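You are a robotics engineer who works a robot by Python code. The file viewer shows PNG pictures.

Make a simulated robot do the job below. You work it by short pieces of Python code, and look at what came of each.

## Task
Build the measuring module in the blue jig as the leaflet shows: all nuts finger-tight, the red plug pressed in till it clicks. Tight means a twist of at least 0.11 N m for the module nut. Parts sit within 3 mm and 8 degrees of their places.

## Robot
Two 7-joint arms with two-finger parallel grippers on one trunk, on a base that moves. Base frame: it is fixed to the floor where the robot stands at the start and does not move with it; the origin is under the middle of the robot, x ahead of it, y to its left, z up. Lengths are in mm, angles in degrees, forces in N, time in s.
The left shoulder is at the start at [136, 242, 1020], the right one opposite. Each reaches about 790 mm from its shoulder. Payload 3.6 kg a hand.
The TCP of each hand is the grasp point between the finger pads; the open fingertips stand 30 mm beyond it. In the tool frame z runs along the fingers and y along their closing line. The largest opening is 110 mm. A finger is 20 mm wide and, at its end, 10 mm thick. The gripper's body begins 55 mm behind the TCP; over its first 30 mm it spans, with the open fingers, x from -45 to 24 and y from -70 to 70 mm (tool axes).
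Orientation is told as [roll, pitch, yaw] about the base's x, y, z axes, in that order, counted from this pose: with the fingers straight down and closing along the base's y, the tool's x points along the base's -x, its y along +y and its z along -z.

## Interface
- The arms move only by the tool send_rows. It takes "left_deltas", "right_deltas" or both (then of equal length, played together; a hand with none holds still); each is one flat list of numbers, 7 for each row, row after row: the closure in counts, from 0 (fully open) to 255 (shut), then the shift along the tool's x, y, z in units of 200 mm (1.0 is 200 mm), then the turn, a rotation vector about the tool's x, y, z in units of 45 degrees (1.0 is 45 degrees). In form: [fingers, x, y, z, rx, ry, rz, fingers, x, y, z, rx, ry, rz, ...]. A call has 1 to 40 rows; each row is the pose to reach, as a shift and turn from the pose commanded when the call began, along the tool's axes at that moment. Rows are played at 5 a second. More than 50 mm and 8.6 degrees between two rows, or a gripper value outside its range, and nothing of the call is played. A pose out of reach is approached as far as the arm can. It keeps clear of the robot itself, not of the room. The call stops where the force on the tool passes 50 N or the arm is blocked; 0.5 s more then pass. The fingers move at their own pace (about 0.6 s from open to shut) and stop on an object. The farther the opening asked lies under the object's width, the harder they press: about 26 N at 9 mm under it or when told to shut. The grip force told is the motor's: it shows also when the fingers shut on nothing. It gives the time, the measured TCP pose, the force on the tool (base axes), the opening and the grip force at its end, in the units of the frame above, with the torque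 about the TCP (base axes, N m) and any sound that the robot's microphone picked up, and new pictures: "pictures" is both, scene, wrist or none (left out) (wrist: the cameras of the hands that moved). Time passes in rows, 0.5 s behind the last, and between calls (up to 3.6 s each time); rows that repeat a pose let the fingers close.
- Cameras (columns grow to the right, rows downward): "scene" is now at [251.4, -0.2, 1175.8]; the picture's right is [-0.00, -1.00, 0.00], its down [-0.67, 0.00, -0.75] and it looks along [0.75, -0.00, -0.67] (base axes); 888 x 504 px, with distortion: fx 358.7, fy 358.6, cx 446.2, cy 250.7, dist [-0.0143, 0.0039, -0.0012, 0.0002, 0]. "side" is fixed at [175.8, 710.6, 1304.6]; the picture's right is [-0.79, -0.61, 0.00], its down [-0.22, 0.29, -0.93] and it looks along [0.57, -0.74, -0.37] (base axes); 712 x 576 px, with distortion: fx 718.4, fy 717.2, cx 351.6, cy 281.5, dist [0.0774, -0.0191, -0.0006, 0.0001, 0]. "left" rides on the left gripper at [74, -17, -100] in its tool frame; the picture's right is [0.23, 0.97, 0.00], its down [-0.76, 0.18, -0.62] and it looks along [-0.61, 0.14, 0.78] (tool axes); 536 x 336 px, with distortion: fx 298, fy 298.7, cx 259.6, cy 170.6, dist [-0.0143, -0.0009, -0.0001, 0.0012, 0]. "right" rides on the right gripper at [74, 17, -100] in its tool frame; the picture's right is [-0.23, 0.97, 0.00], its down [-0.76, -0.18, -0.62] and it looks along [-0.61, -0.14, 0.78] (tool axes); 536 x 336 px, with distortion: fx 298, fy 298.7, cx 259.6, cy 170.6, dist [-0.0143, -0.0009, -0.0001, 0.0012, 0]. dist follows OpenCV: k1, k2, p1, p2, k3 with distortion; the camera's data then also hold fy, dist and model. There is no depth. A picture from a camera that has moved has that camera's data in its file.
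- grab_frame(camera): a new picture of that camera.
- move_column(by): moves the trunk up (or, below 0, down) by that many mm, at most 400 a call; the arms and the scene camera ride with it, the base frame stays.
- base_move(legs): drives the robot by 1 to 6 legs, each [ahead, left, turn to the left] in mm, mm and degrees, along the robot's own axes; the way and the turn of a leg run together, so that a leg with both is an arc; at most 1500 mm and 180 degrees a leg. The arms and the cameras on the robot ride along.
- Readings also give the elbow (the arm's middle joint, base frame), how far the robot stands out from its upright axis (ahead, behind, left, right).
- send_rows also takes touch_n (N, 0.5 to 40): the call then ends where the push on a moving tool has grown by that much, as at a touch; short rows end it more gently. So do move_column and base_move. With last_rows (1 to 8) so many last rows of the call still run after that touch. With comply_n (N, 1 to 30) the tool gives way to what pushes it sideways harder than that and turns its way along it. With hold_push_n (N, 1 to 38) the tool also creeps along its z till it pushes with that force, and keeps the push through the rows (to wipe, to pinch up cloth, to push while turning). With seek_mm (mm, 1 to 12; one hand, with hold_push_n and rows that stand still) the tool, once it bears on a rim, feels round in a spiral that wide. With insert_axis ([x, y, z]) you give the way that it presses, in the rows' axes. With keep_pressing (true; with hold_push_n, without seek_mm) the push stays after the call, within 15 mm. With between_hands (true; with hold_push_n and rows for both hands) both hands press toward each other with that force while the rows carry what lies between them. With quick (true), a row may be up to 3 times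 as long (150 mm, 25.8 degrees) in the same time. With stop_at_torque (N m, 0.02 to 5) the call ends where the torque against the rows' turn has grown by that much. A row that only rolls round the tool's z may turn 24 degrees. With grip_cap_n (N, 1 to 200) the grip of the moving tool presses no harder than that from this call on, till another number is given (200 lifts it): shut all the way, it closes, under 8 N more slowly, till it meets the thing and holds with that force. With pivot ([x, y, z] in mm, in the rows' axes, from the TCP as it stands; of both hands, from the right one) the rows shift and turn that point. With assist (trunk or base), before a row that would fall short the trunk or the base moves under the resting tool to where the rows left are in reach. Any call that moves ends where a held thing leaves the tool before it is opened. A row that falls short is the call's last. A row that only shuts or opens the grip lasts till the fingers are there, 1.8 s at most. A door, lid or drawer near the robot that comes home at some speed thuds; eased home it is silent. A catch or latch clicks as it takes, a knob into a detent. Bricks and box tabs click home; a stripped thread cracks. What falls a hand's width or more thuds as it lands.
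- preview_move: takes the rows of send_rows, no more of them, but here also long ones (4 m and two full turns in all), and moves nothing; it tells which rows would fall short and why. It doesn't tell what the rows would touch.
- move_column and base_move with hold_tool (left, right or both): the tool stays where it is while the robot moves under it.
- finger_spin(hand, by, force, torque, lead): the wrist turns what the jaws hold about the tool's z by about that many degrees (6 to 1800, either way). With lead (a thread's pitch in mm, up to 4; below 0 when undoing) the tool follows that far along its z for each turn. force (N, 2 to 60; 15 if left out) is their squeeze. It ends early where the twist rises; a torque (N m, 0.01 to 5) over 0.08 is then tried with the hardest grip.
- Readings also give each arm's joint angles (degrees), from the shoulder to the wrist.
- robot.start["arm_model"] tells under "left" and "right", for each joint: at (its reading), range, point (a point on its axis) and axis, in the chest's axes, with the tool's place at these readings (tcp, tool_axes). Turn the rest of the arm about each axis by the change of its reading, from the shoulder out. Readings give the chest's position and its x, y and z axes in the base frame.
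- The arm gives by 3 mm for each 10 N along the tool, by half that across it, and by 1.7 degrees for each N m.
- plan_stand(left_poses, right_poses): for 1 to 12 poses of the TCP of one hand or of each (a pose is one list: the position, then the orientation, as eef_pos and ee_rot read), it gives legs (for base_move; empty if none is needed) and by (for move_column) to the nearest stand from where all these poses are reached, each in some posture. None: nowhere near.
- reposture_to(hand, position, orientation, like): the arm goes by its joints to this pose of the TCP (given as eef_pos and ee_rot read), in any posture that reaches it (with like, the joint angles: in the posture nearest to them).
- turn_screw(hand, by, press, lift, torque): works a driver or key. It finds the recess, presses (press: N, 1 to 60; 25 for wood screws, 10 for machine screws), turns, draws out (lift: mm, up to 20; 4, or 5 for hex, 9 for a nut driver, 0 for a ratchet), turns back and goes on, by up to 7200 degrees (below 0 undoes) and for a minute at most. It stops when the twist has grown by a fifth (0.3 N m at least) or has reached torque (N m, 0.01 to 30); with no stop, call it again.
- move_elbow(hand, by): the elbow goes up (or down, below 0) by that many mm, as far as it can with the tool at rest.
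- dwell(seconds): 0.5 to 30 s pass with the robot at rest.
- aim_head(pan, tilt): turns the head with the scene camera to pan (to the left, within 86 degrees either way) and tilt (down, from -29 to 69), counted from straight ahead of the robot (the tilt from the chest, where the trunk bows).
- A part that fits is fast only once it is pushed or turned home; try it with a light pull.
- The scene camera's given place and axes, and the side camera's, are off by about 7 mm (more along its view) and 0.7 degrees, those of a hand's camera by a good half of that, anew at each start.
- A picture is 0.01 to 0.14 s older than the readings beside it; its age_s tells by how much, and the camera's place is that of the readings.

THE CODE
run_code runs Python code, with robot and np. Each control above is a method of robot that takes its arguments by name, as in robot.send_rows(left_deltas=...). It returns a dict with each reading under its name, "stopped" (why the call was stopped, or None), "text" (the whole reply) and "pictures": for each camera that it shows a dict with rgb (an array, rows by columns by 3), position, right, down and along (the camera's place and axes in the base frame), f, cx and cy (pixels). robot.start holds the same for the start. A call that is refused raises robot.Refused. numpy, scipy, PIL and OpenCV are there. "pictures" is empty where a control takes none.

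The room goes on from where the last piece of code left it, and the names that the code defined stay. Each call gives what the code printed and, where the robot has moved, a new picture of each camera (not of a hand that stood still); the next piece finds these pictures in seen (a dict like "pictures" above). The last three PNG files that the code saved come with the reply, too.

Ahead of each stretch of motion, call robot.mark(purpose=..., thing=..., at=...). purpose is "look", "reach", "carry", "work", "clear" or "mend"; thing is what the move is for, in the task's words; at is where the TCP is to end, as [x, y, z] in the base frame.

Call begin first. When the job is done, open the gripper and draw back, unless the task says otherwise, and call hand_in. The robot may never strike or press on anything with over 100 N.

Request:
begin()

```text
The code runs in /workdir/runs/start0.
t: 0.0
left_eef_pos: [309.6, 160.6, 1214.7]
left_ee_rot: [-0.2, 0.1, 0.1]
left_wrist_force: [-0.1, 0.2, 0.3]
left_torque: [-0.02, -0.01, 0.01]
left_opening: 110.1
left_grasp_force: 0.1
left_joint angles: [169.2, 36.6, -82.4, 100.2, -97.0, 158.0, -165.4]
left_elbow: [266.1, 404.9, 1254.6]
right_eef_pos: [330.0, -110.9, 1218.2]
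right_ee_rot: [0.0, 0.1, 0.0]
right_wrist_force: [0.2, 0.1, 0.9]
right_torque: [0.02, 0.03, -0.03]
right_opening: 110.0
right_grasp_force: 0.0
right_joint angles: [166.8, 27.5, -82.3, 93.8, -94.4, 151.5, -159.3]
right_elbow: [287.3, -358.4, 1269.6]
trunk travel left (down, up): [-140.0, 623.0]
robot x, y, heading: [-1.4, 1.3, 0.1]
stands out: [383.0, 270.0, 471.0, 427.0]
chest position: [117.7, 0.9, 1027.1]
chest axes: [[0.9453, 0.0, -0.3261], [0.0, 1.0, 0.0], [0.3261, 0.0, 0.9453]]
head pan, tilt: [-0.1, 41.7]
at 0 s; pictures: scene, right, left, side
```

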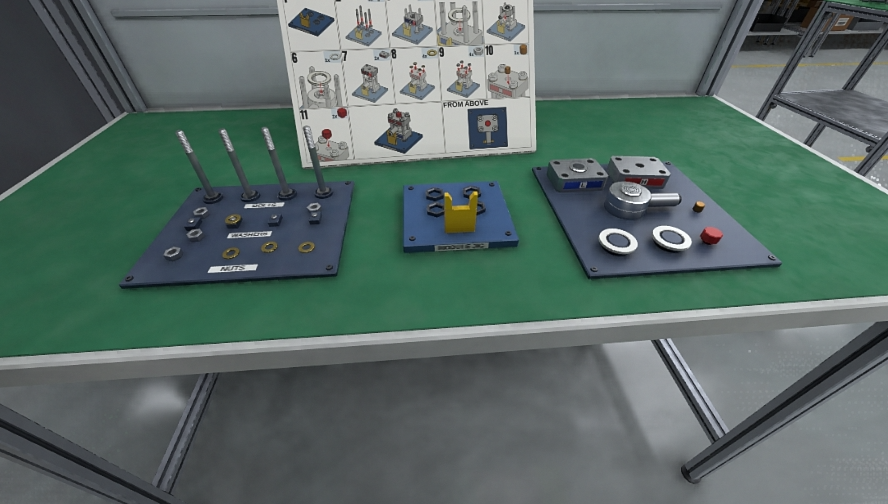

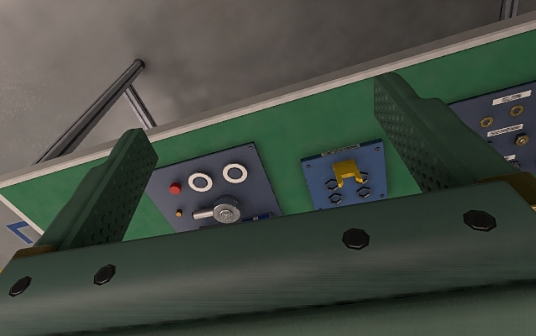

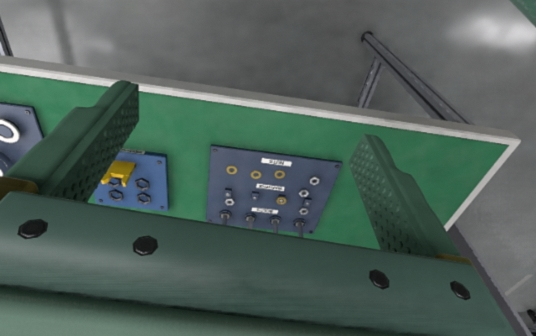

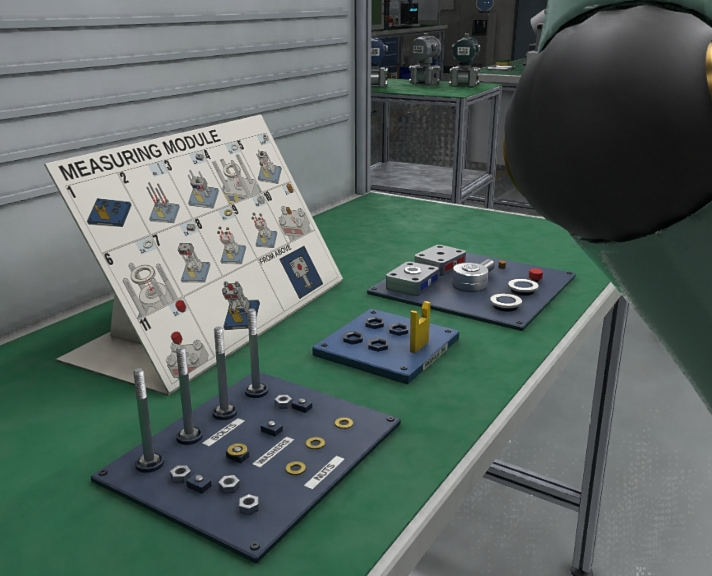

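```python
from PIL import Image
import cv2, os
print(robot.start.keys())
print(robot.start['text'])
print(robot.start['arm_model'])
for k,v in robot.start['pictures'].items():
    print(k, {a:b for a,b in v.items() if a!='rgb'})
def crop(pic, box, s, name):
    im=Image.fromarray(pic['rgb'] if isinstance(pic,dict) else pic).crop(box)
    im=im.resize((int(im.width*s),int(im.height*s)),Image.LANCZOS); im.save(name)
P=robot.start['pictures']
crop(P['scene'],(270,0,550,175),5,'a.png')
crop(P['side'],(40,100,350,400),4,'b.png')
print(os.listdir('.'))
```

```text
dict_keys(['stopped', 'text', 't', 'left_eef_pos', 'left_ee_rot', 'left_wrist_force', 'left_torque', 'left_opening', 'left_grasp_force', 'left_joint angles', 'left_elbow', 'right_eef_pos', 'right_ee_rot', 'right_wrist_force', 'right_torque', 'right_opening', 'right_grasp_force', 'right_joint angles', 'right_elbow', 'trunk travel left (down, up)', 'robot x, y, heading', 'stands out', 'chest position', 'chest axes', 'head pan, tilt', 'pictures', 'arm_model'])
t: 0.0
left_eef_pos: [309.6, 160.6, 1214.7]
left_ee_rot: [-0.2, 0.1, 0.1]
left_wrist_force: [-0.1, 0.2, 0.3]
left_torque: [-0.02, -0.01, 0.01]
left_opening: 110.1
left_grasp_force: 0.1
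left_joint angles: [169.2, 36.6, -82.4, 100.2, -97.0, 158.0, -165.4]
left_elbow: [266.1, 404.9, 1254.6]
right_eef_pos: [330.0, -110.9, 1218.2]
right_ee_rot: [0.0, 0.1, 0.0]
right_wrist_force: [0.2, 0.1, 0.9]
right_torque: [0.02, 0.03, -0.03]
right_opening: 110.0
right_grasp_force: 0.0
right_joint angles: [166.8, 27.5, -82.3, 93.8, -94.4, 151.5, -159.3]
right_elbow: [287.3, -358.4, 1269.6]
trunk travel left (down, up): [-140.0, 623.0]
robot x, y, heading: [-1.4, 1.3, 0.1]
stands out: [383.0, 270.0, 471.0, 427.0]
chest position: [117.7, 0.9, 1027.1]
chest axes: [[0.9453, 0.0, -0.3261], [0.0, 1.0, 0.0], [0.3261, 0.0, 0.9453]]
head pan, tilt: [-0.1, 41.7]
{'left': {'at': [169.19, 36.59, -82.39, 100.16, -97.02, 158.02, -165.38], 'range': [[-66.0, 170.0], [-23.0, 147.0], [-147.0, 147.0], [2.0, 144.0], [-164.0, 164.0], [-164.0, 164.0], [-172.0, 172.0]], 'point': [[19.3, 173.7, 0.1], [19.3, 241.7, 0.1], [33.4, 297.5, 74.0], [65.6, 404.4, 263.9], [65.6, 335.6, 331.7], [56.6, 161.5, 421.1], [74.5, 161.5, 369.1]], 'axis': [[0.0, -1.0, 0.0], [-0.9824, 0.0, 0.187], [-0.1502, -0.596, -0.7888], [0.9885, -0.1064, -0.1078], [0.0458, 0.8886, -0.4564], [0.0424, 0.8392, 0.5422], [-0.3253, 0.0015, 0.9456]], 'slides': [False, False, False, False, False, False, False], 'tcp': [118.4, 161.2, 241.4], 'tool_axes': [[-0.9456, -0.0026, -0.3252], [-0.0019, 1.0, -0.0023], [0.3253, -0.0015, -0.9456]]}, 'right': {'at': [166.82, 27.55, -82.29, 93.8, -94.37, 151.45, -159.28], 'range': [[-66.0, 170.0], [-23.0, 147.0], [-147.0, 147.0], [2.0, 144.0], [-164.0, 164.0], [-164.0, 164.0], [-172.0, 172.0]], 'point': [[19.3, -173.7, 0.1], [19.3, -241.7, 0.1], [38.2, -285.0, 80.9], [81.5, -360.4, 283.4], [83.7, -288.5, 348.0], [75.9, -110.8, 430.0], [93.8, -110.8, 377.9]], 'axis': [[0.0, -1.0, 0.0], [0.9738, 0.0, -0.2275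], [0.2017, -0.4625, 0.8634], [-0.9791, -0.1189, 0.165], [-0.0397, 0.9074, 0.4185], [-0.1275, 0.8098, -0.5727], [0.3253, 0.0001, -0.9456]], 'slides': [False, False, False, False, False, False, False], 'tcp': [137.7, -110.8, 250.3], 'tool_axes': [[-0.9456, -0.0007, -0.3253], [-0.0007, 1.0, -0.0001], [0.3253, 0.0001, -0.9456]]}}
scene {'position': array([ 2.5140e+02, -2.0000e-01,  1.1758e+03]), 'right': array([-0.0025, -1.    ,  0.    ]), 'down': array([-0.6659,  0.0017, -0.746 ]), 'along': array([ 0.746 , -0.0019, -0.666 ]), 'f': 358.7, 'cx': 446.2, 'cy': 250.7, 'fy': 358.6, 'dist': array([-0.0143,  0.0039, -0.0012,  0.0002,  0.    ]), 'model': 'radial', 'age_s': 0.021}
right {'position': array([ 256.7,  -92.8, 1317.7]), 'right': array([ 0.2266,  0.974 , -0.0011]), 'down': array([ 0.7621, -0.1766,  0.623 ]), 'along': array([ 0.6066, -0.142 , -0.7823]), 'f': 298.0, 'cx': 259.6, 'cy': 170.6, 'fy': 298.7, 'dist': array([-0.0143, -0.0009, -0.0001,  0.0012,  0.    ]), 'model': 'radial', 'age_s': 0.051}
left {'position': array([ 235.2,  144.5, 1315.9]), 'right': array([-2.294e-01,  9.734e-01, -8.000e-04]), 'down': array([0.7619, 0.1801, 0.6221]), 'along': array([ 0.6056,  0.1421, -0.783 ]), 'f': 298.0, 'cx': 259.6, 'cy': 170.6, 'fy': 298.7, 'dist': array([-0.0143, -0.0009, -0.0001,  0.0012,  0.    ]), 'model': 'radial', 'age_s': 0.022}
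side {'position': array([ 175.8,  710.6, 1304.6]), 'right': array([-0.7916, -0.6111,  0.    ]), 'down': array([-0.2241,  0.2903, -0.9303]), 'along': array([ 0.5685, -0.7364, -0.3667]), 'f': 718.4, 'cx': 351.6, 'cy': 281.5, 'fy': 717.2, 'dist': array([ 0.0774, -0.0191, -0.0006,  0.0001,  0.    ]), 'model': 'radial', 'age_s': 0.073}
['now.json', '.link', '.new', 'a.png', '.mark', '.shown', 'printed.txt', 'pics', 'b.png']
at 0 s; pictures: a.png, b.png
```

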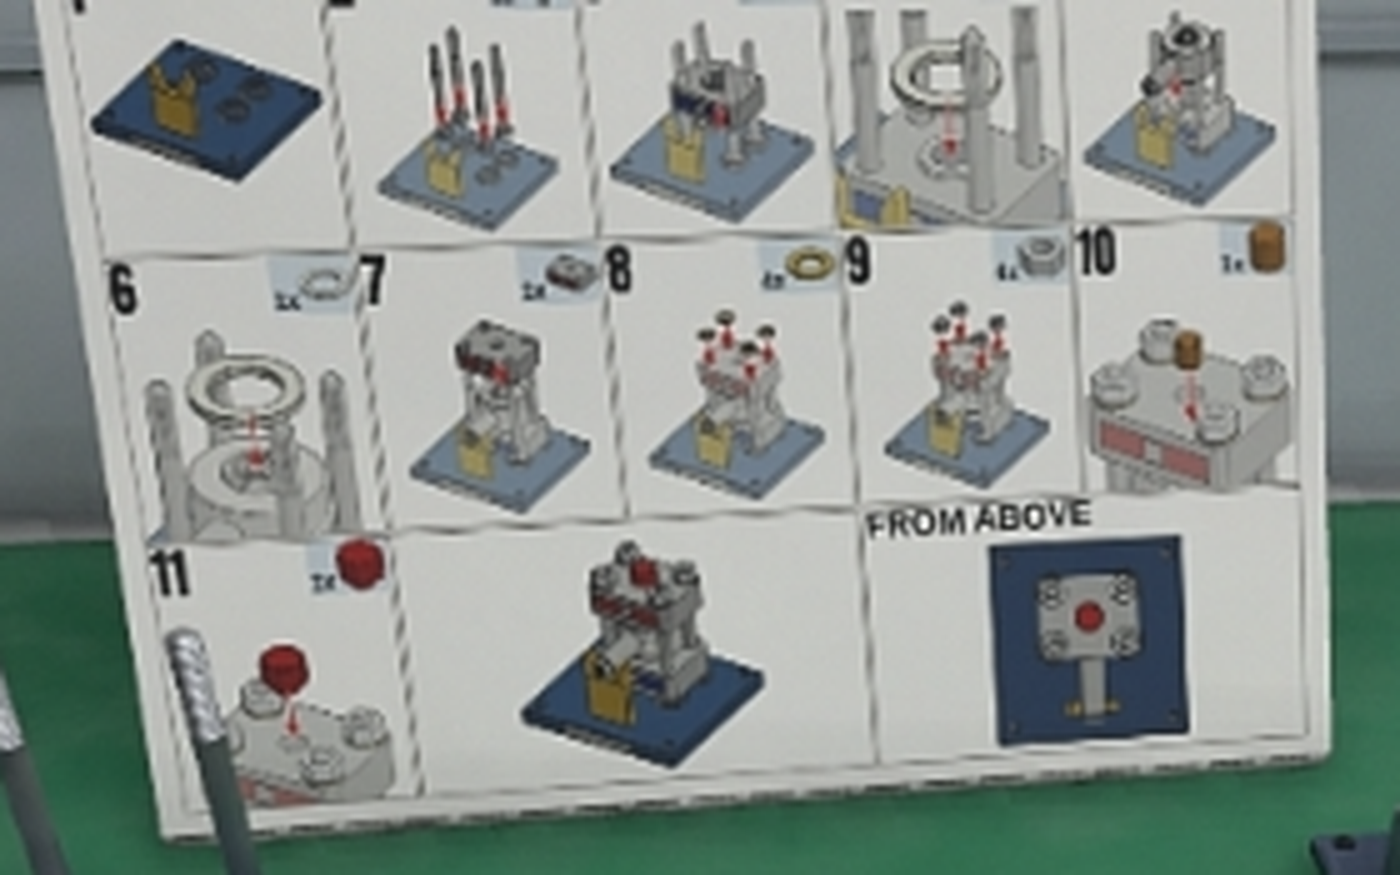

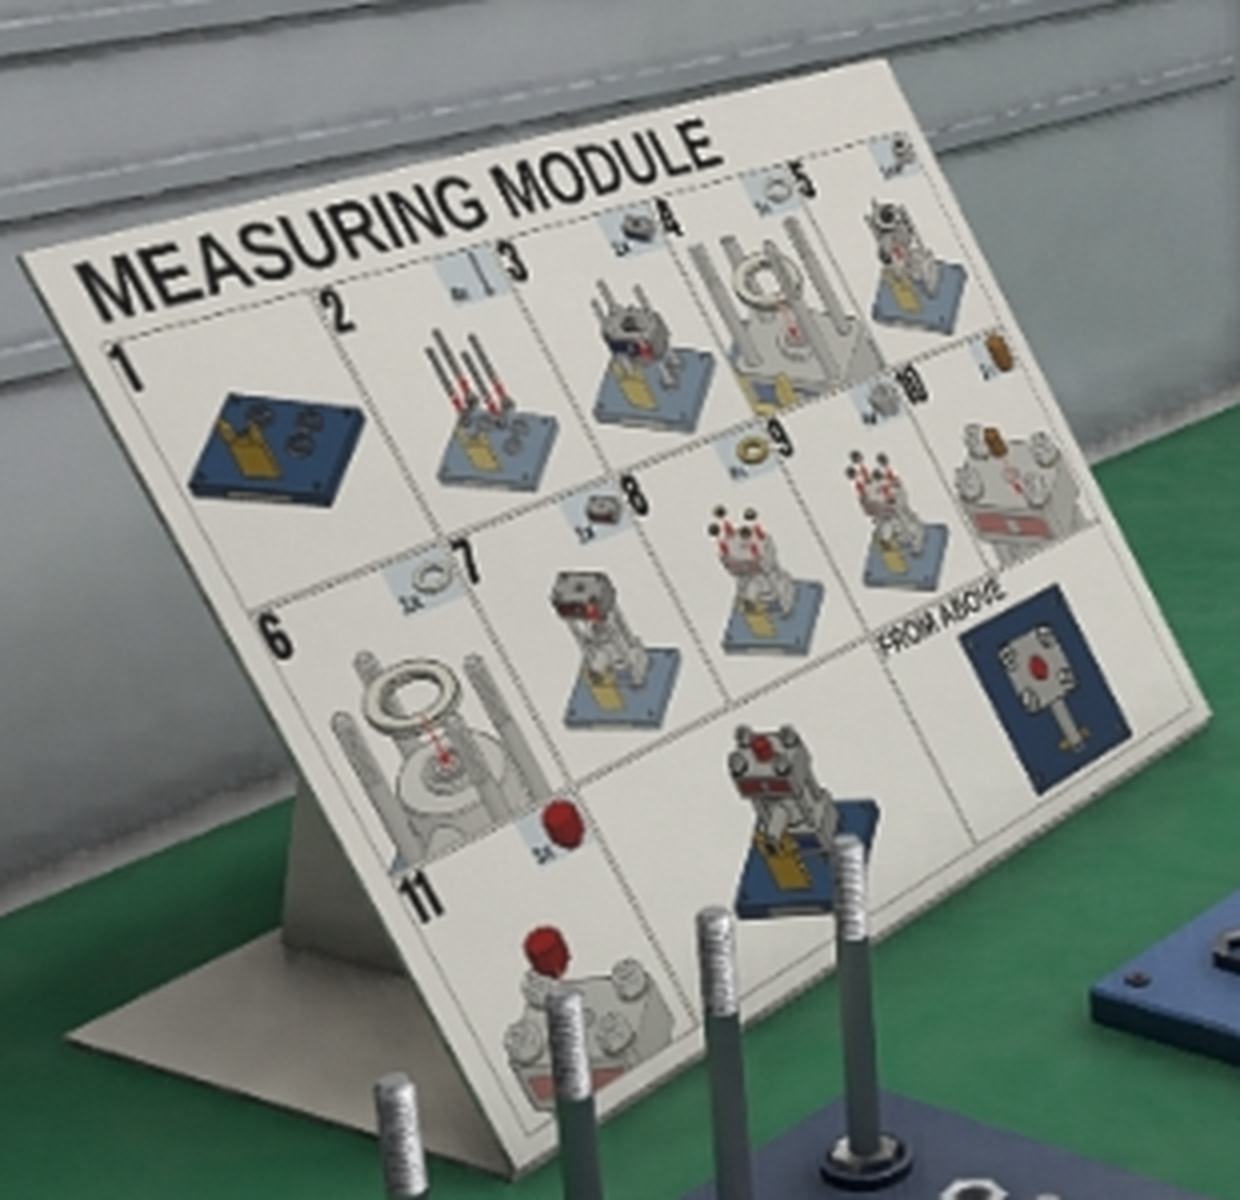

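```python
def avg(cam,n=6):
    ps=[]
    for i in range(n):
        r=robot.grab_frame(camera=cam)
        ps.append(r['pictures'][cam])
    p=dict(ps[-1]); p['rgb']=np.clip(np.mean([q['rgb'].astype(float) for q in ps],0)+.5,0,255).astype(np.uint8)
    return p
S0=avg('scene'); D0=avg('side')
crop(S0,(110,115,370,300),5.5,'a.png')
crop(S0,(520,140,790,290),5.5,'b.png')
crop(S0,(390,165,530,265),9,'c.png')
```

```text
at 0 s; pictures: a.png, b.png, c.png
```

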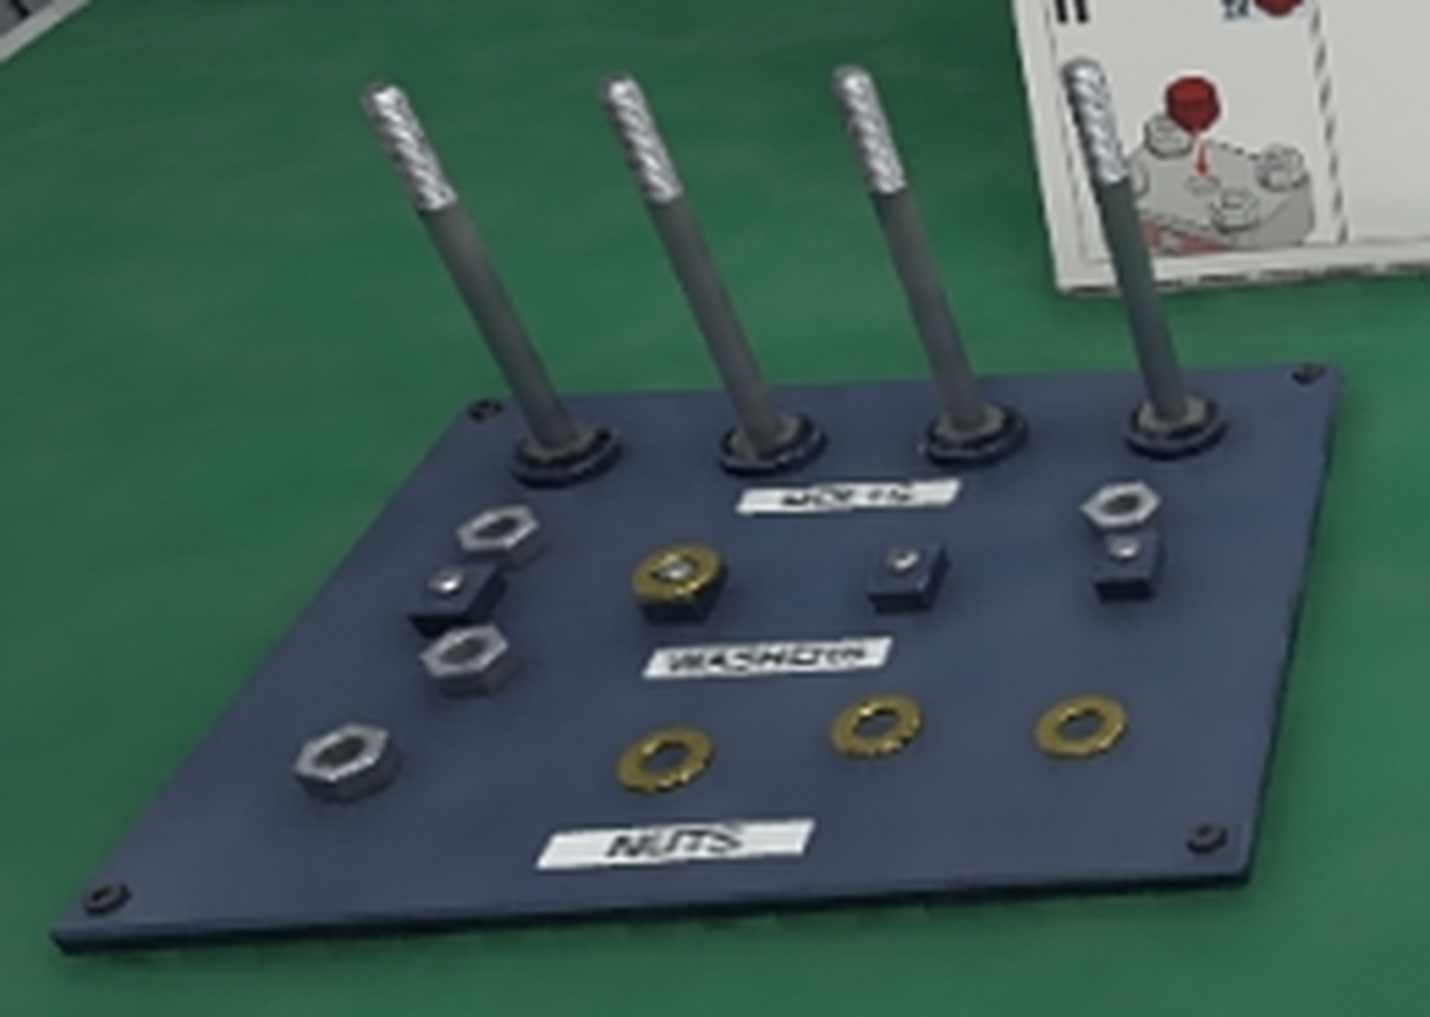

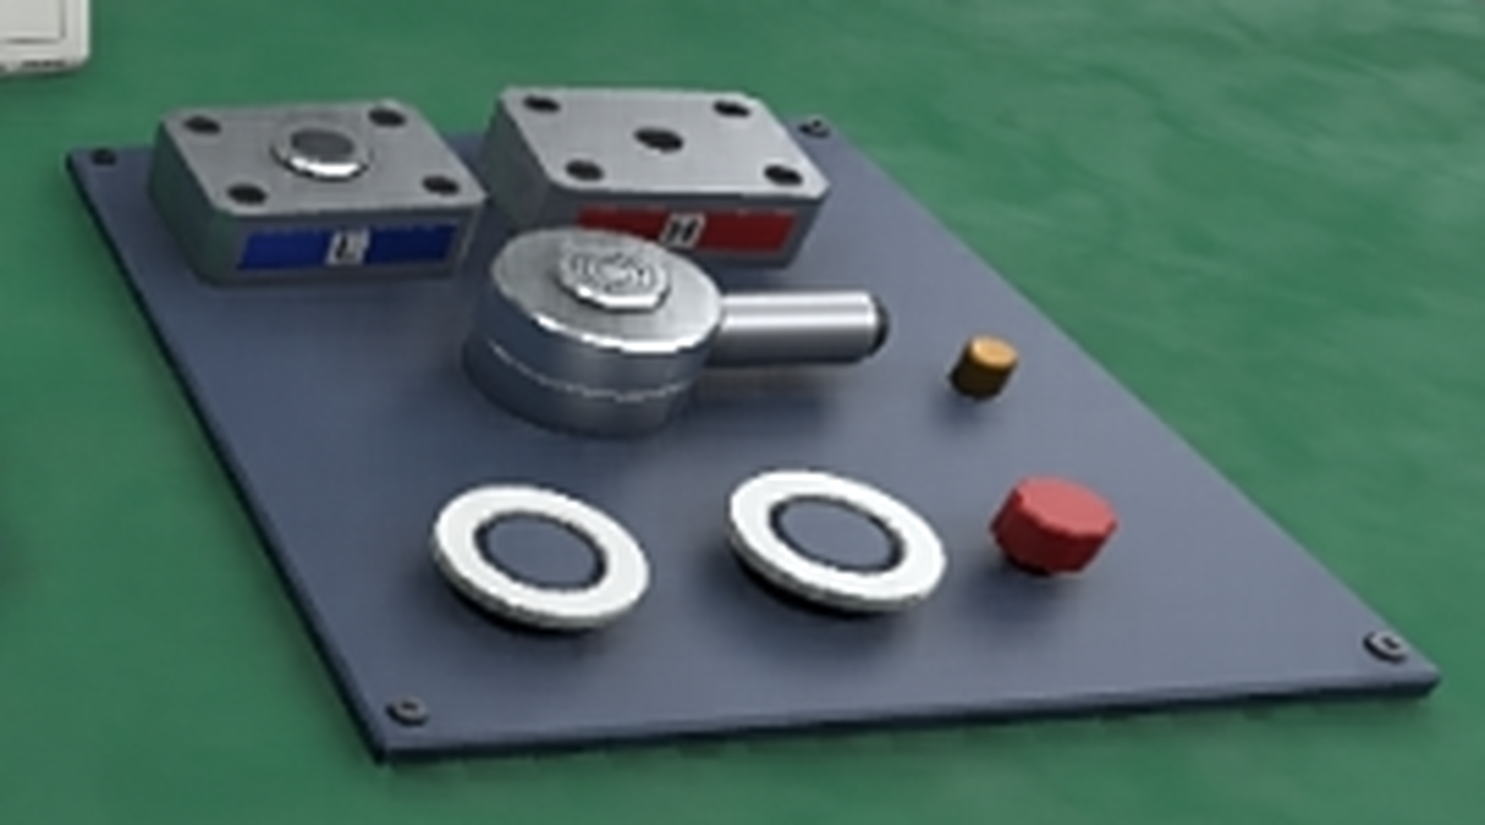

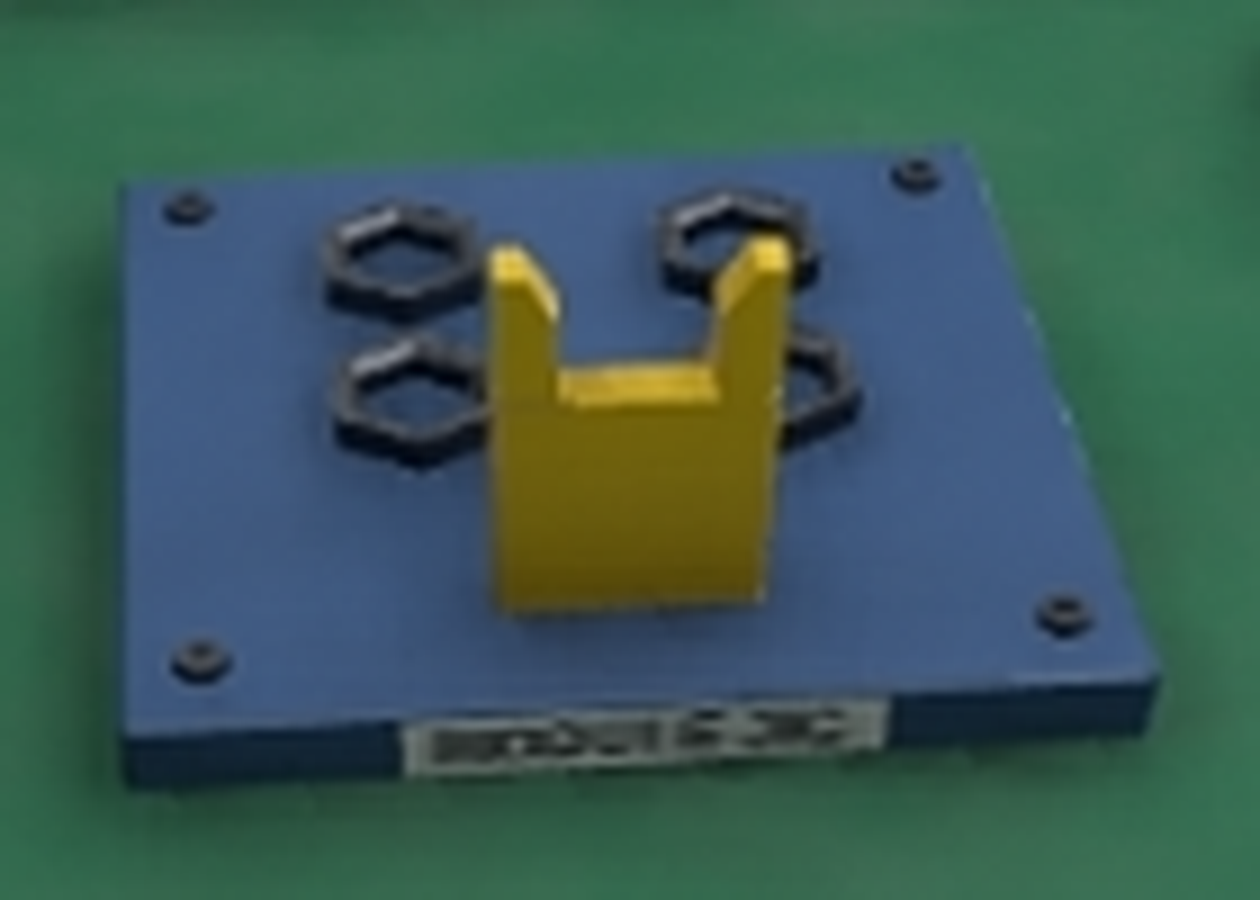

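```python
crop(D0,(85,295,410,565),4.5,'a.png')
crop(D0,(360,230,585,335),6.5,'b.png')
crop(D0,(305,290,470,390),8,'c.png')
```

```text
at 0 s; pictures: a.png, b.png, c.png
```

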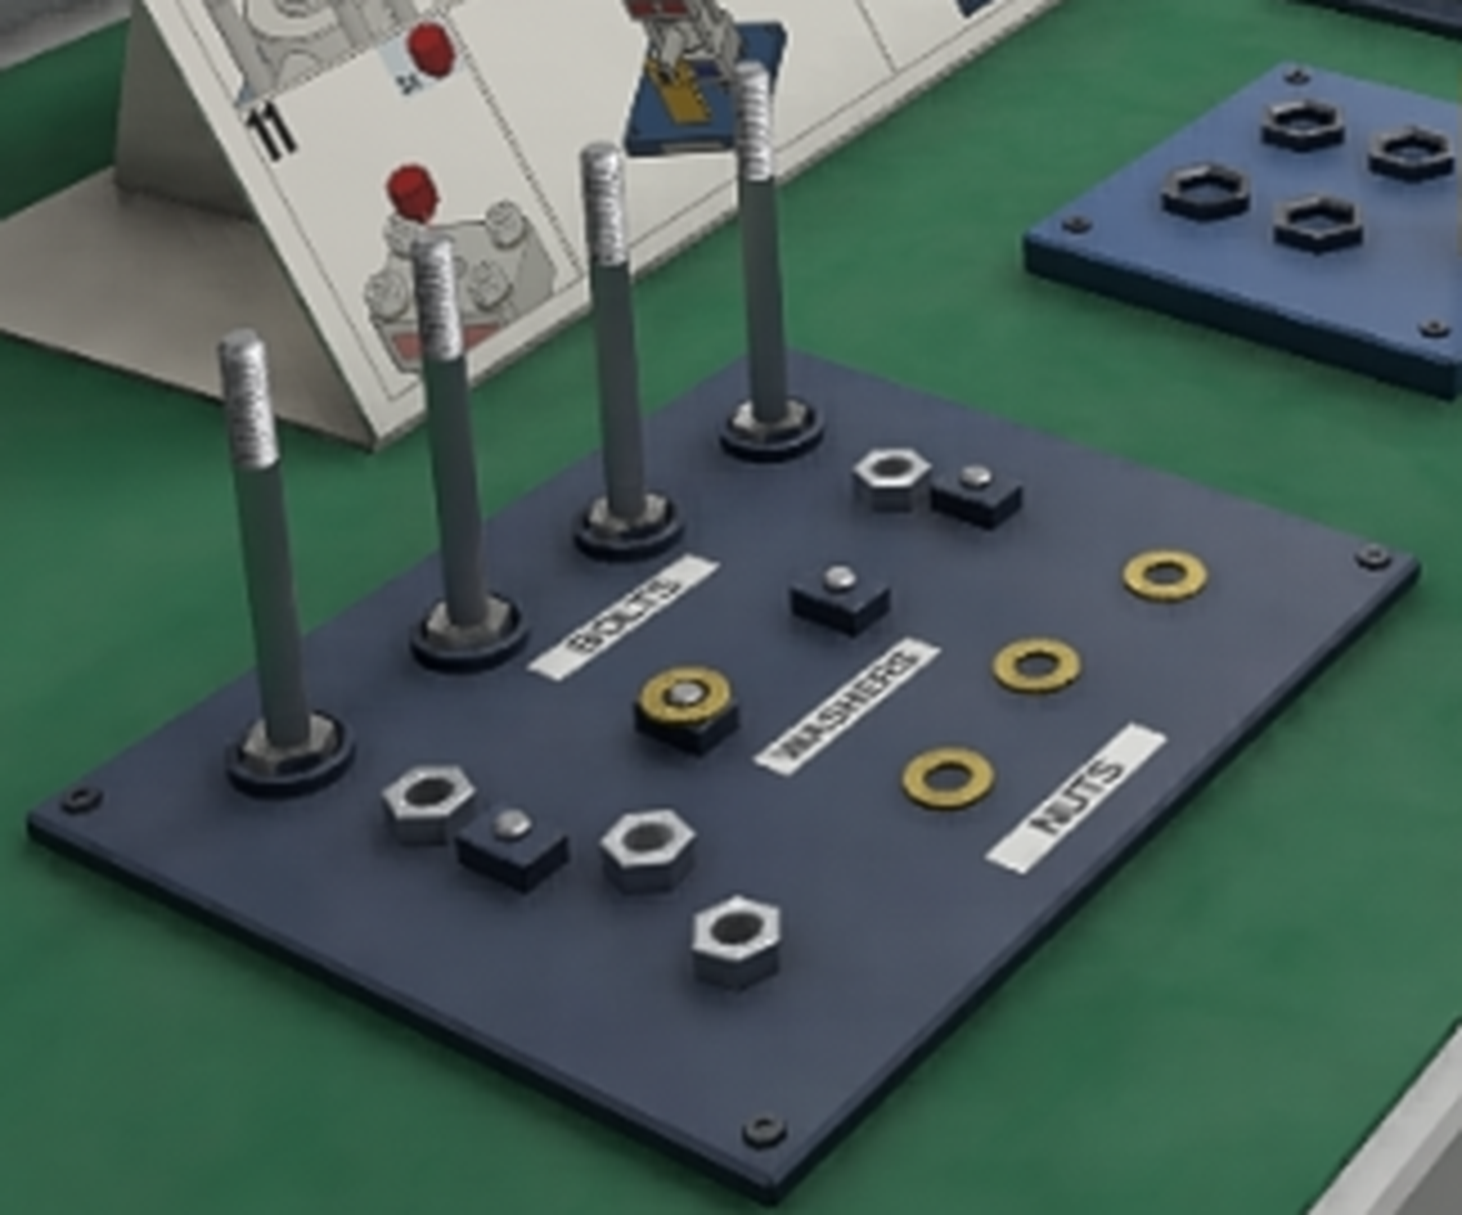

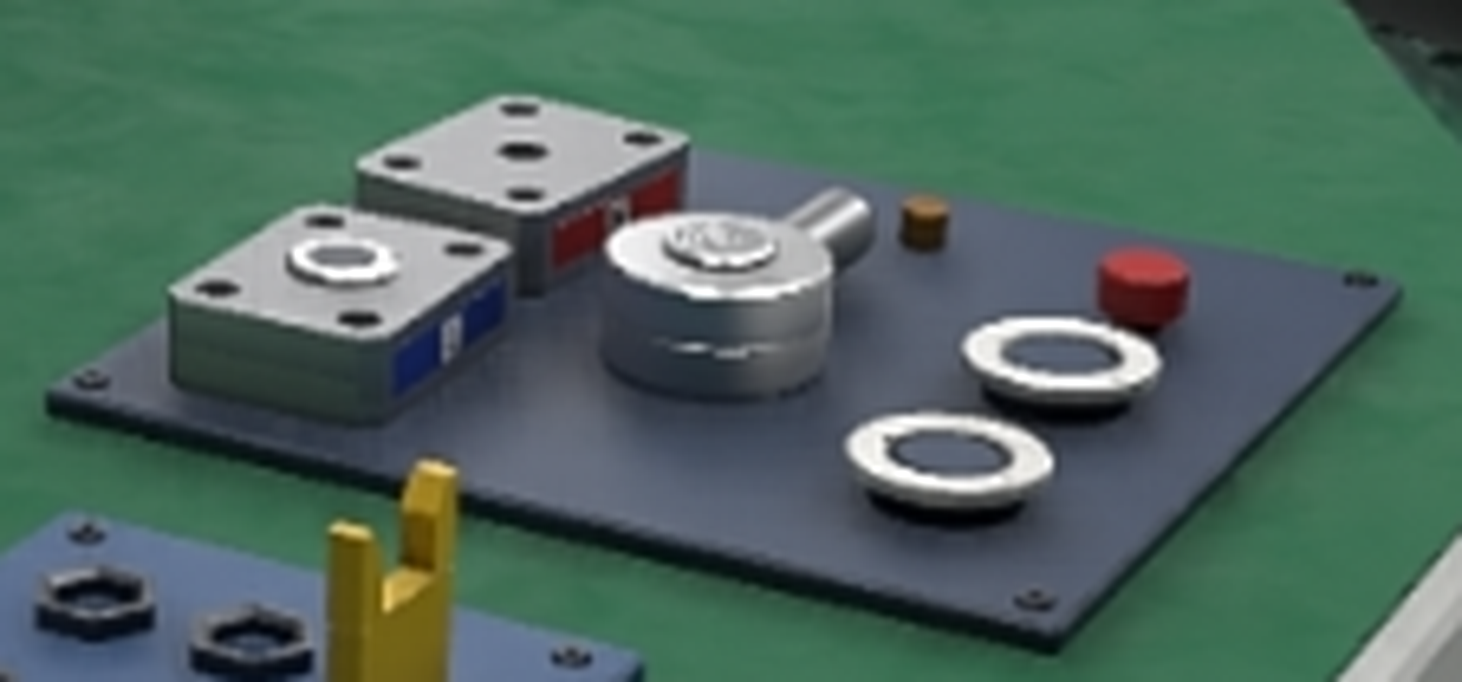

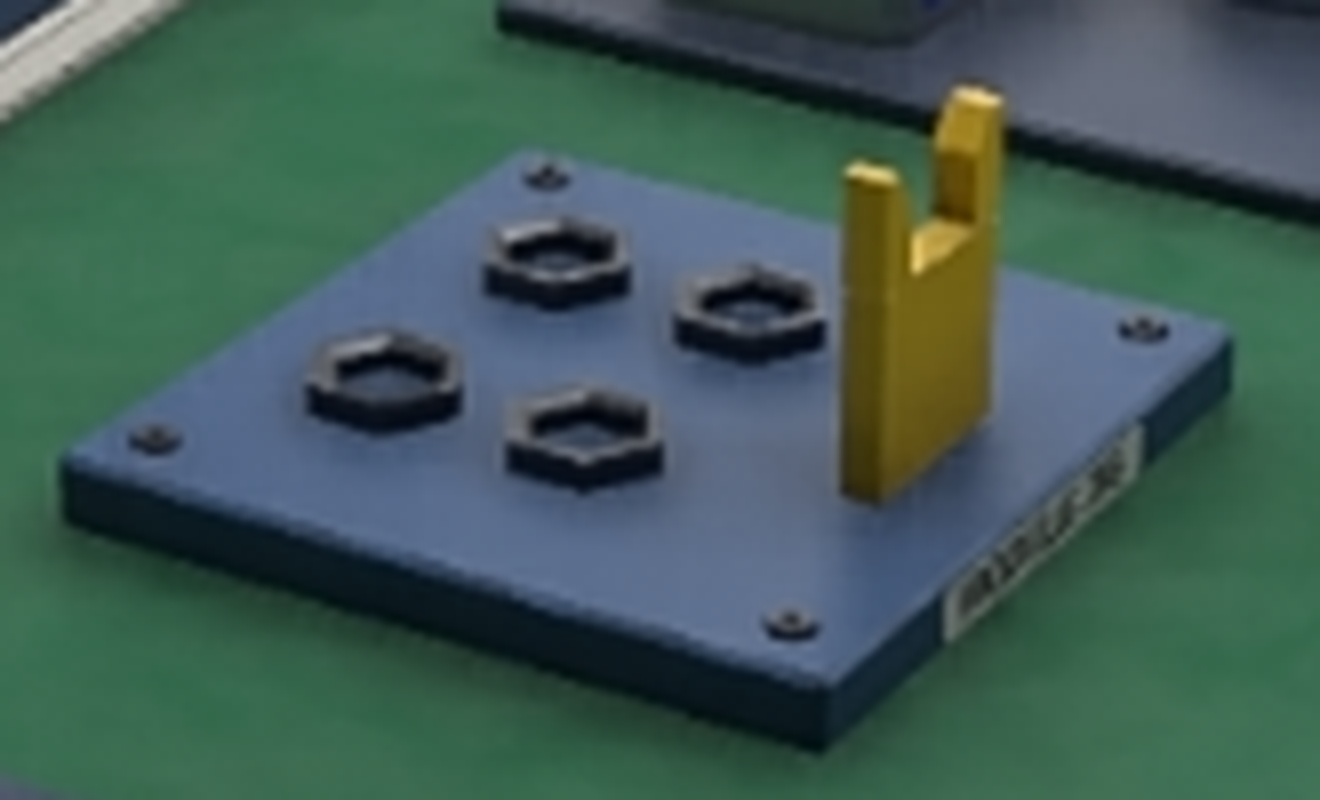

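```python
from scipy.spatial.transform import Rotation as Rot
from scipy.optimize import least_squares
np.set_printoptions(precision=2,suppress=True,linewidth=160)
L0=avg('left'); R0=avg('right')
def camR(p):
    M=np.array([p['right'],p['down'],p['along']],float)
    u,s,vt=np.linalg.svd(M); return u@vt
def Kof(p): return np.array([[p['f'],0,p['cx']],[0,p['fy'],p['cy']],[0,0,1.]])
def proj(p,X):
    X=np.atleast_2d(np.array(X,float)); c=(X-p['position'])@camR(p).T
    x=c[:,0]/c[:,2]; y=c[:,1]/c[:,2]; k1,k2,p1,p2,k3=p['dist']; r2=x*x+y*y
    d=1+k1*r2+k2*r2**2+k3*r2**3
    xd=x*d+2*p1*x*y+p2*(r2+2*x*x); yd=y*d+p1*(r2+2*y*y)+2*p2*x*y
    return np.stack([p['f']*xd+p['cx'],p['fy']*yd+p['cy']],1)
def ray(p,uv):
    n=cv2.undistortPoints(np.array(uv,float).reshape(-1,1,2),Kof(p),np.array(p['dist'],float)).reshape(-1,2)
    d=np.c_[n,np.ones(len(n))]@camR(p); return d/np.linalg.norm(d,axis=1,keepdims=True)
def onz(p,uv,z):
    d=ray(p,uv); t=(z-p['position'][2])/d[:,2]; r=p['position']+d*t[:,None]; return r[0] if len(r)==1 else r
def tri(obs):
    A=np.zeros((3,3)); b=np.zeros(3)
    for p,uv in obs:
        d=ray(p,uv)[0]; M=np.eye(3)-np.outer(d,d); A+=M; b+=M@p['position']
    X=np.linalg.solve(A,b); return X,[np.round(proj(p,X)[0]-uv,1) for p,uv in obs]
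def uc(o,s): return lambda u,v: np.array([o[0]+u/s-.5,o[1]+v/s-.5])
sa=uc((110,115),5.5); sb=uc((520,140),5.5); sc=uc((390,165),9)
da=uc((85,295),4.5); db=uc((360,230),6.5); dc=uc((305,290),8)
O={}
def add(n,**k): O.setdefault(n,{}).update(k)
for n,a,b in [('ltFL',(105,897),(765,1127)),('ltFR',(1206,835),(1372,555)),('ltBL',(485,409),(81,797)),
 ('b1',(381,97),(241,343)),('b2',(618,88),(433,250)),('b3',(851,80),(602,155)),('b4',(1082,72),(752,72)),
 ('n1',(343,755),(737,928)),('n2',(465,650),(647,838)),('n3',(498,529),(428,791)),('n4',(1120,502),(892,467)),
 ('w1',(677,572),(685,695)),('w2',(665,758),(948,776)),('w3',(876,725),(1037,664)),('w4',(1081,727),(1165,574)),
 ('p1',(447,580),(513,823)),('p3',(902,557),(840,577)),('p4',(1123,547),(976,477))]: add(n,S=sa(*a),D=da(*b))
for n,a,b in [('jBL',(188,206),(155,437)),('jBR',(916,173),(547,175)),('jFL',(201,659),(791,621)),('jFR',(1065,610),(1143,326)),
 ('kBL',(401,250),(385,370)),('kBR',(735,237),(557,252)),('kFL',(415,392),(584,425)),('fkL',(507,260),(872,172)),('fkR',(768,250),(977,97))]: add(n,S=sc(*a),D=dc(*b))
for n,a,b in [('rtBL',(103,156),(91,378)),('rtFL',(407,709),(1035,598)),('rtFR',(1386,643),(1360,278)),
 ('LBL',(201,125),(217,288)),('LBR',(387,117),(323,221)),('LFL',(245,194),(359,319)),('LFR',(440,185),(463,249)),
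 ('HBL',(541,104),(401,162)),('HBR',(730,108),(519,109)),('HFL',(583,171),(524,194)),('HFR',(783,175),(641,138)),('Hc',(658,139),(523,151)),
 ('cell',(613,271),(720,240)),('g1',(540,550),(950,455)),('g2',(838,534),(1062,352)),('plug',(1055,508),(1143,268)),('filt',(993,352),(925,208))]: add(n,S=sb(*a),D=db(*b))
for n,o in O.items(): print(n,*tri([(S0,o['S']),(D0,o['D'])]))
crop(L0,(85,135,355,245),5.5,'a.png')
crop(R0,(140,130,400,235),5.5,'b.png')
crop(R0,(440,75,536,175),8,'c.png')
```

```text
ltFL [541.57 372.91 872.37] [array([-0.2,  1.4]), array([-1.1, -1.8])]
ltFR [562.71 141.52 871.87] [array([-0. ,  0.5]), array([-0.3, -0.5])]
ltBL [732.88 389.25 872.83] [array([-0. ,  1.8]), array([-1.1, -2.8])]
b1 [707.88 353.59 976.37] [array([0.1, 1.8]), array([-0.7, -2.4])]
b2 [712.98 298.78 975.32] [array([0.1, 2.4]), array([-0.9, -3. ])]
b3 [717.85 243.49 975.89] [array([0. , 1.8]), array([-0.6, -2.1])]
b4 [722.94 188.22 976.18] [array([-0. ,  1.3]), array([-0.4, -1.5])]
n1 [580.97 340.82 878.18] [array([-0.1,  1.2]), array([-0.8, -1.4])]
n2 [617.22 331.68 878.68] [array([-0.1,  1.6]), array([-1., -2.])]
n3 [666.57 348.79 878.89] [array([-0.1,  1.6]), array([-0.9, -2.1])]
n4 [678.04 190.4  879.3 ] [array([-0.1,  1.4]), array([-0.7, -1.6])]
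w1 [646.35 292.63 880.34] [array([-0.1,  1.4]), array([-0.8, -1.8])]
w2 [586.07 271.81 872.63] [array([-0.1,  1.2]), array([-0.8, -1.4])]
w3 [598.05 227.44 872.51] [array([-0.1,  1. ]), array([-0.6, -1.1])]
w4 [597.99 179.31 872.19] [array([-0.1,  0.8]), array([-0.5, -0.9])]
p1 [640.98 347.33 881.44] [array([-0.1,  1.7]), array([-1.1, -2.3])]
p3 [651.19 237.51 881.23] [array([-0.1,  1.5]), array([-0.8, -1.7])]
p4 [655.95 183.18 880.9 ] [array([-0.1,  1.4]), array([-0.7, -1.5])]
jBL [729.77  54.13 878.23] [array([-0.1,  1. ]), array([-0.4, -1. ])]
jBR [741.1  -72.14 878.11] [array([-0.1,  0.7]), array([-0.3, -0.7])]
jFL [609.76  43.56 877.83] [array([-0. ,  0.4]), array([-0.2, -0.4])]
jFR [621.28 -82.68 877.6 ] [array([-0. ,  0.3]), array([-0.1, -0.2])]
kBL [710.14  16.98 881.98] [array([-0.1,  0.9]), array([-0.4, -0.9])]
kBR [714.75 -38.95 881.9 ] [array([-0.1,  0.7]), array([-0.2, -0.7])]
kFL [670.82  13.82 881.63] [array([-0. ,  0.5]), array([-0.2, -0.5])]
fkL [625.7   -0.61 934.72] [array([-0.1,  0.7]), array([-0.2, -0.6])]
fkR [628.44 -36.35 934.73] [array([-0.1,  0.5]), array([-0.2, -0.5])]
rtBL [ 802.98 -159.11  872.24] [array([-0.1,  0.4]), array([-0.1, -0.4])]
rtFL [ 560.07 -179.18  872.03] [array([ 0. , -0.6]), array([0.3, 0.5])]
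rtFR [ 580.48 -411.25  872.51] [array([ 0.1, -1. ]), array([0.4, 0.7])]
LBL [ 779.92 -179.72  895.17] [array([-0.1,  0.4]), array([-0.1, -0.4])]
LBR [ 786.52 -237.04  894.5 ] [array([-0.1,  0.3]), array([-0.1, -0.3])]
LFL [ 740.52 -183.02  895.06] [array([-0. ,  0.2]), array([-0.1, -0.2])]
LFR [ 746.37 -239.93  894.8 ] [array([-0. ,  0.1]), array([-0. , -0.1])]
HBL [ 794.03 -285.79  895.11] [array([-0. ,  0.1]), array([-0. , -0.1])]
HBR [ 792.13 -342.41  894.95] [array([-0. ,  0.1]), array([-0. , -0.1])]
HFL [ 755.2  -284.1   894.68] [array([ 0. , -0.1]), array([0. , 0.1])]
HFR [ 753.33 -341.12  894.64] [array([ 0.1, -0.2]), array([0. , 0.2])]
Hc [ 772.93 -312.77  895.03] [array([-0.,  0.]), array([-0., -0.])]
cell [ 687.07 -263.12  903.68] [array([-0.,  0.]), array([-0., -0.])]
g1 [ 602.05 -220.56  881.85] [array([ 0. , -0.3]), array([0.1, 0.2])]
g2 [ 608.31 -293.43  882.29] [array([ 0.1, -0.9]), array([0.3, 0.7])]
plug [ 610.65 -343.47  888.4 ] [array([ 0.2, -1.1]), array([0.4, 0.8])]
filt [ 684.17 -371.36  881.09] [array([ 0.1, -0.3]), array([0.1, 0.3])]
at 0 s; pictures: a.png, b.png, c.png
```

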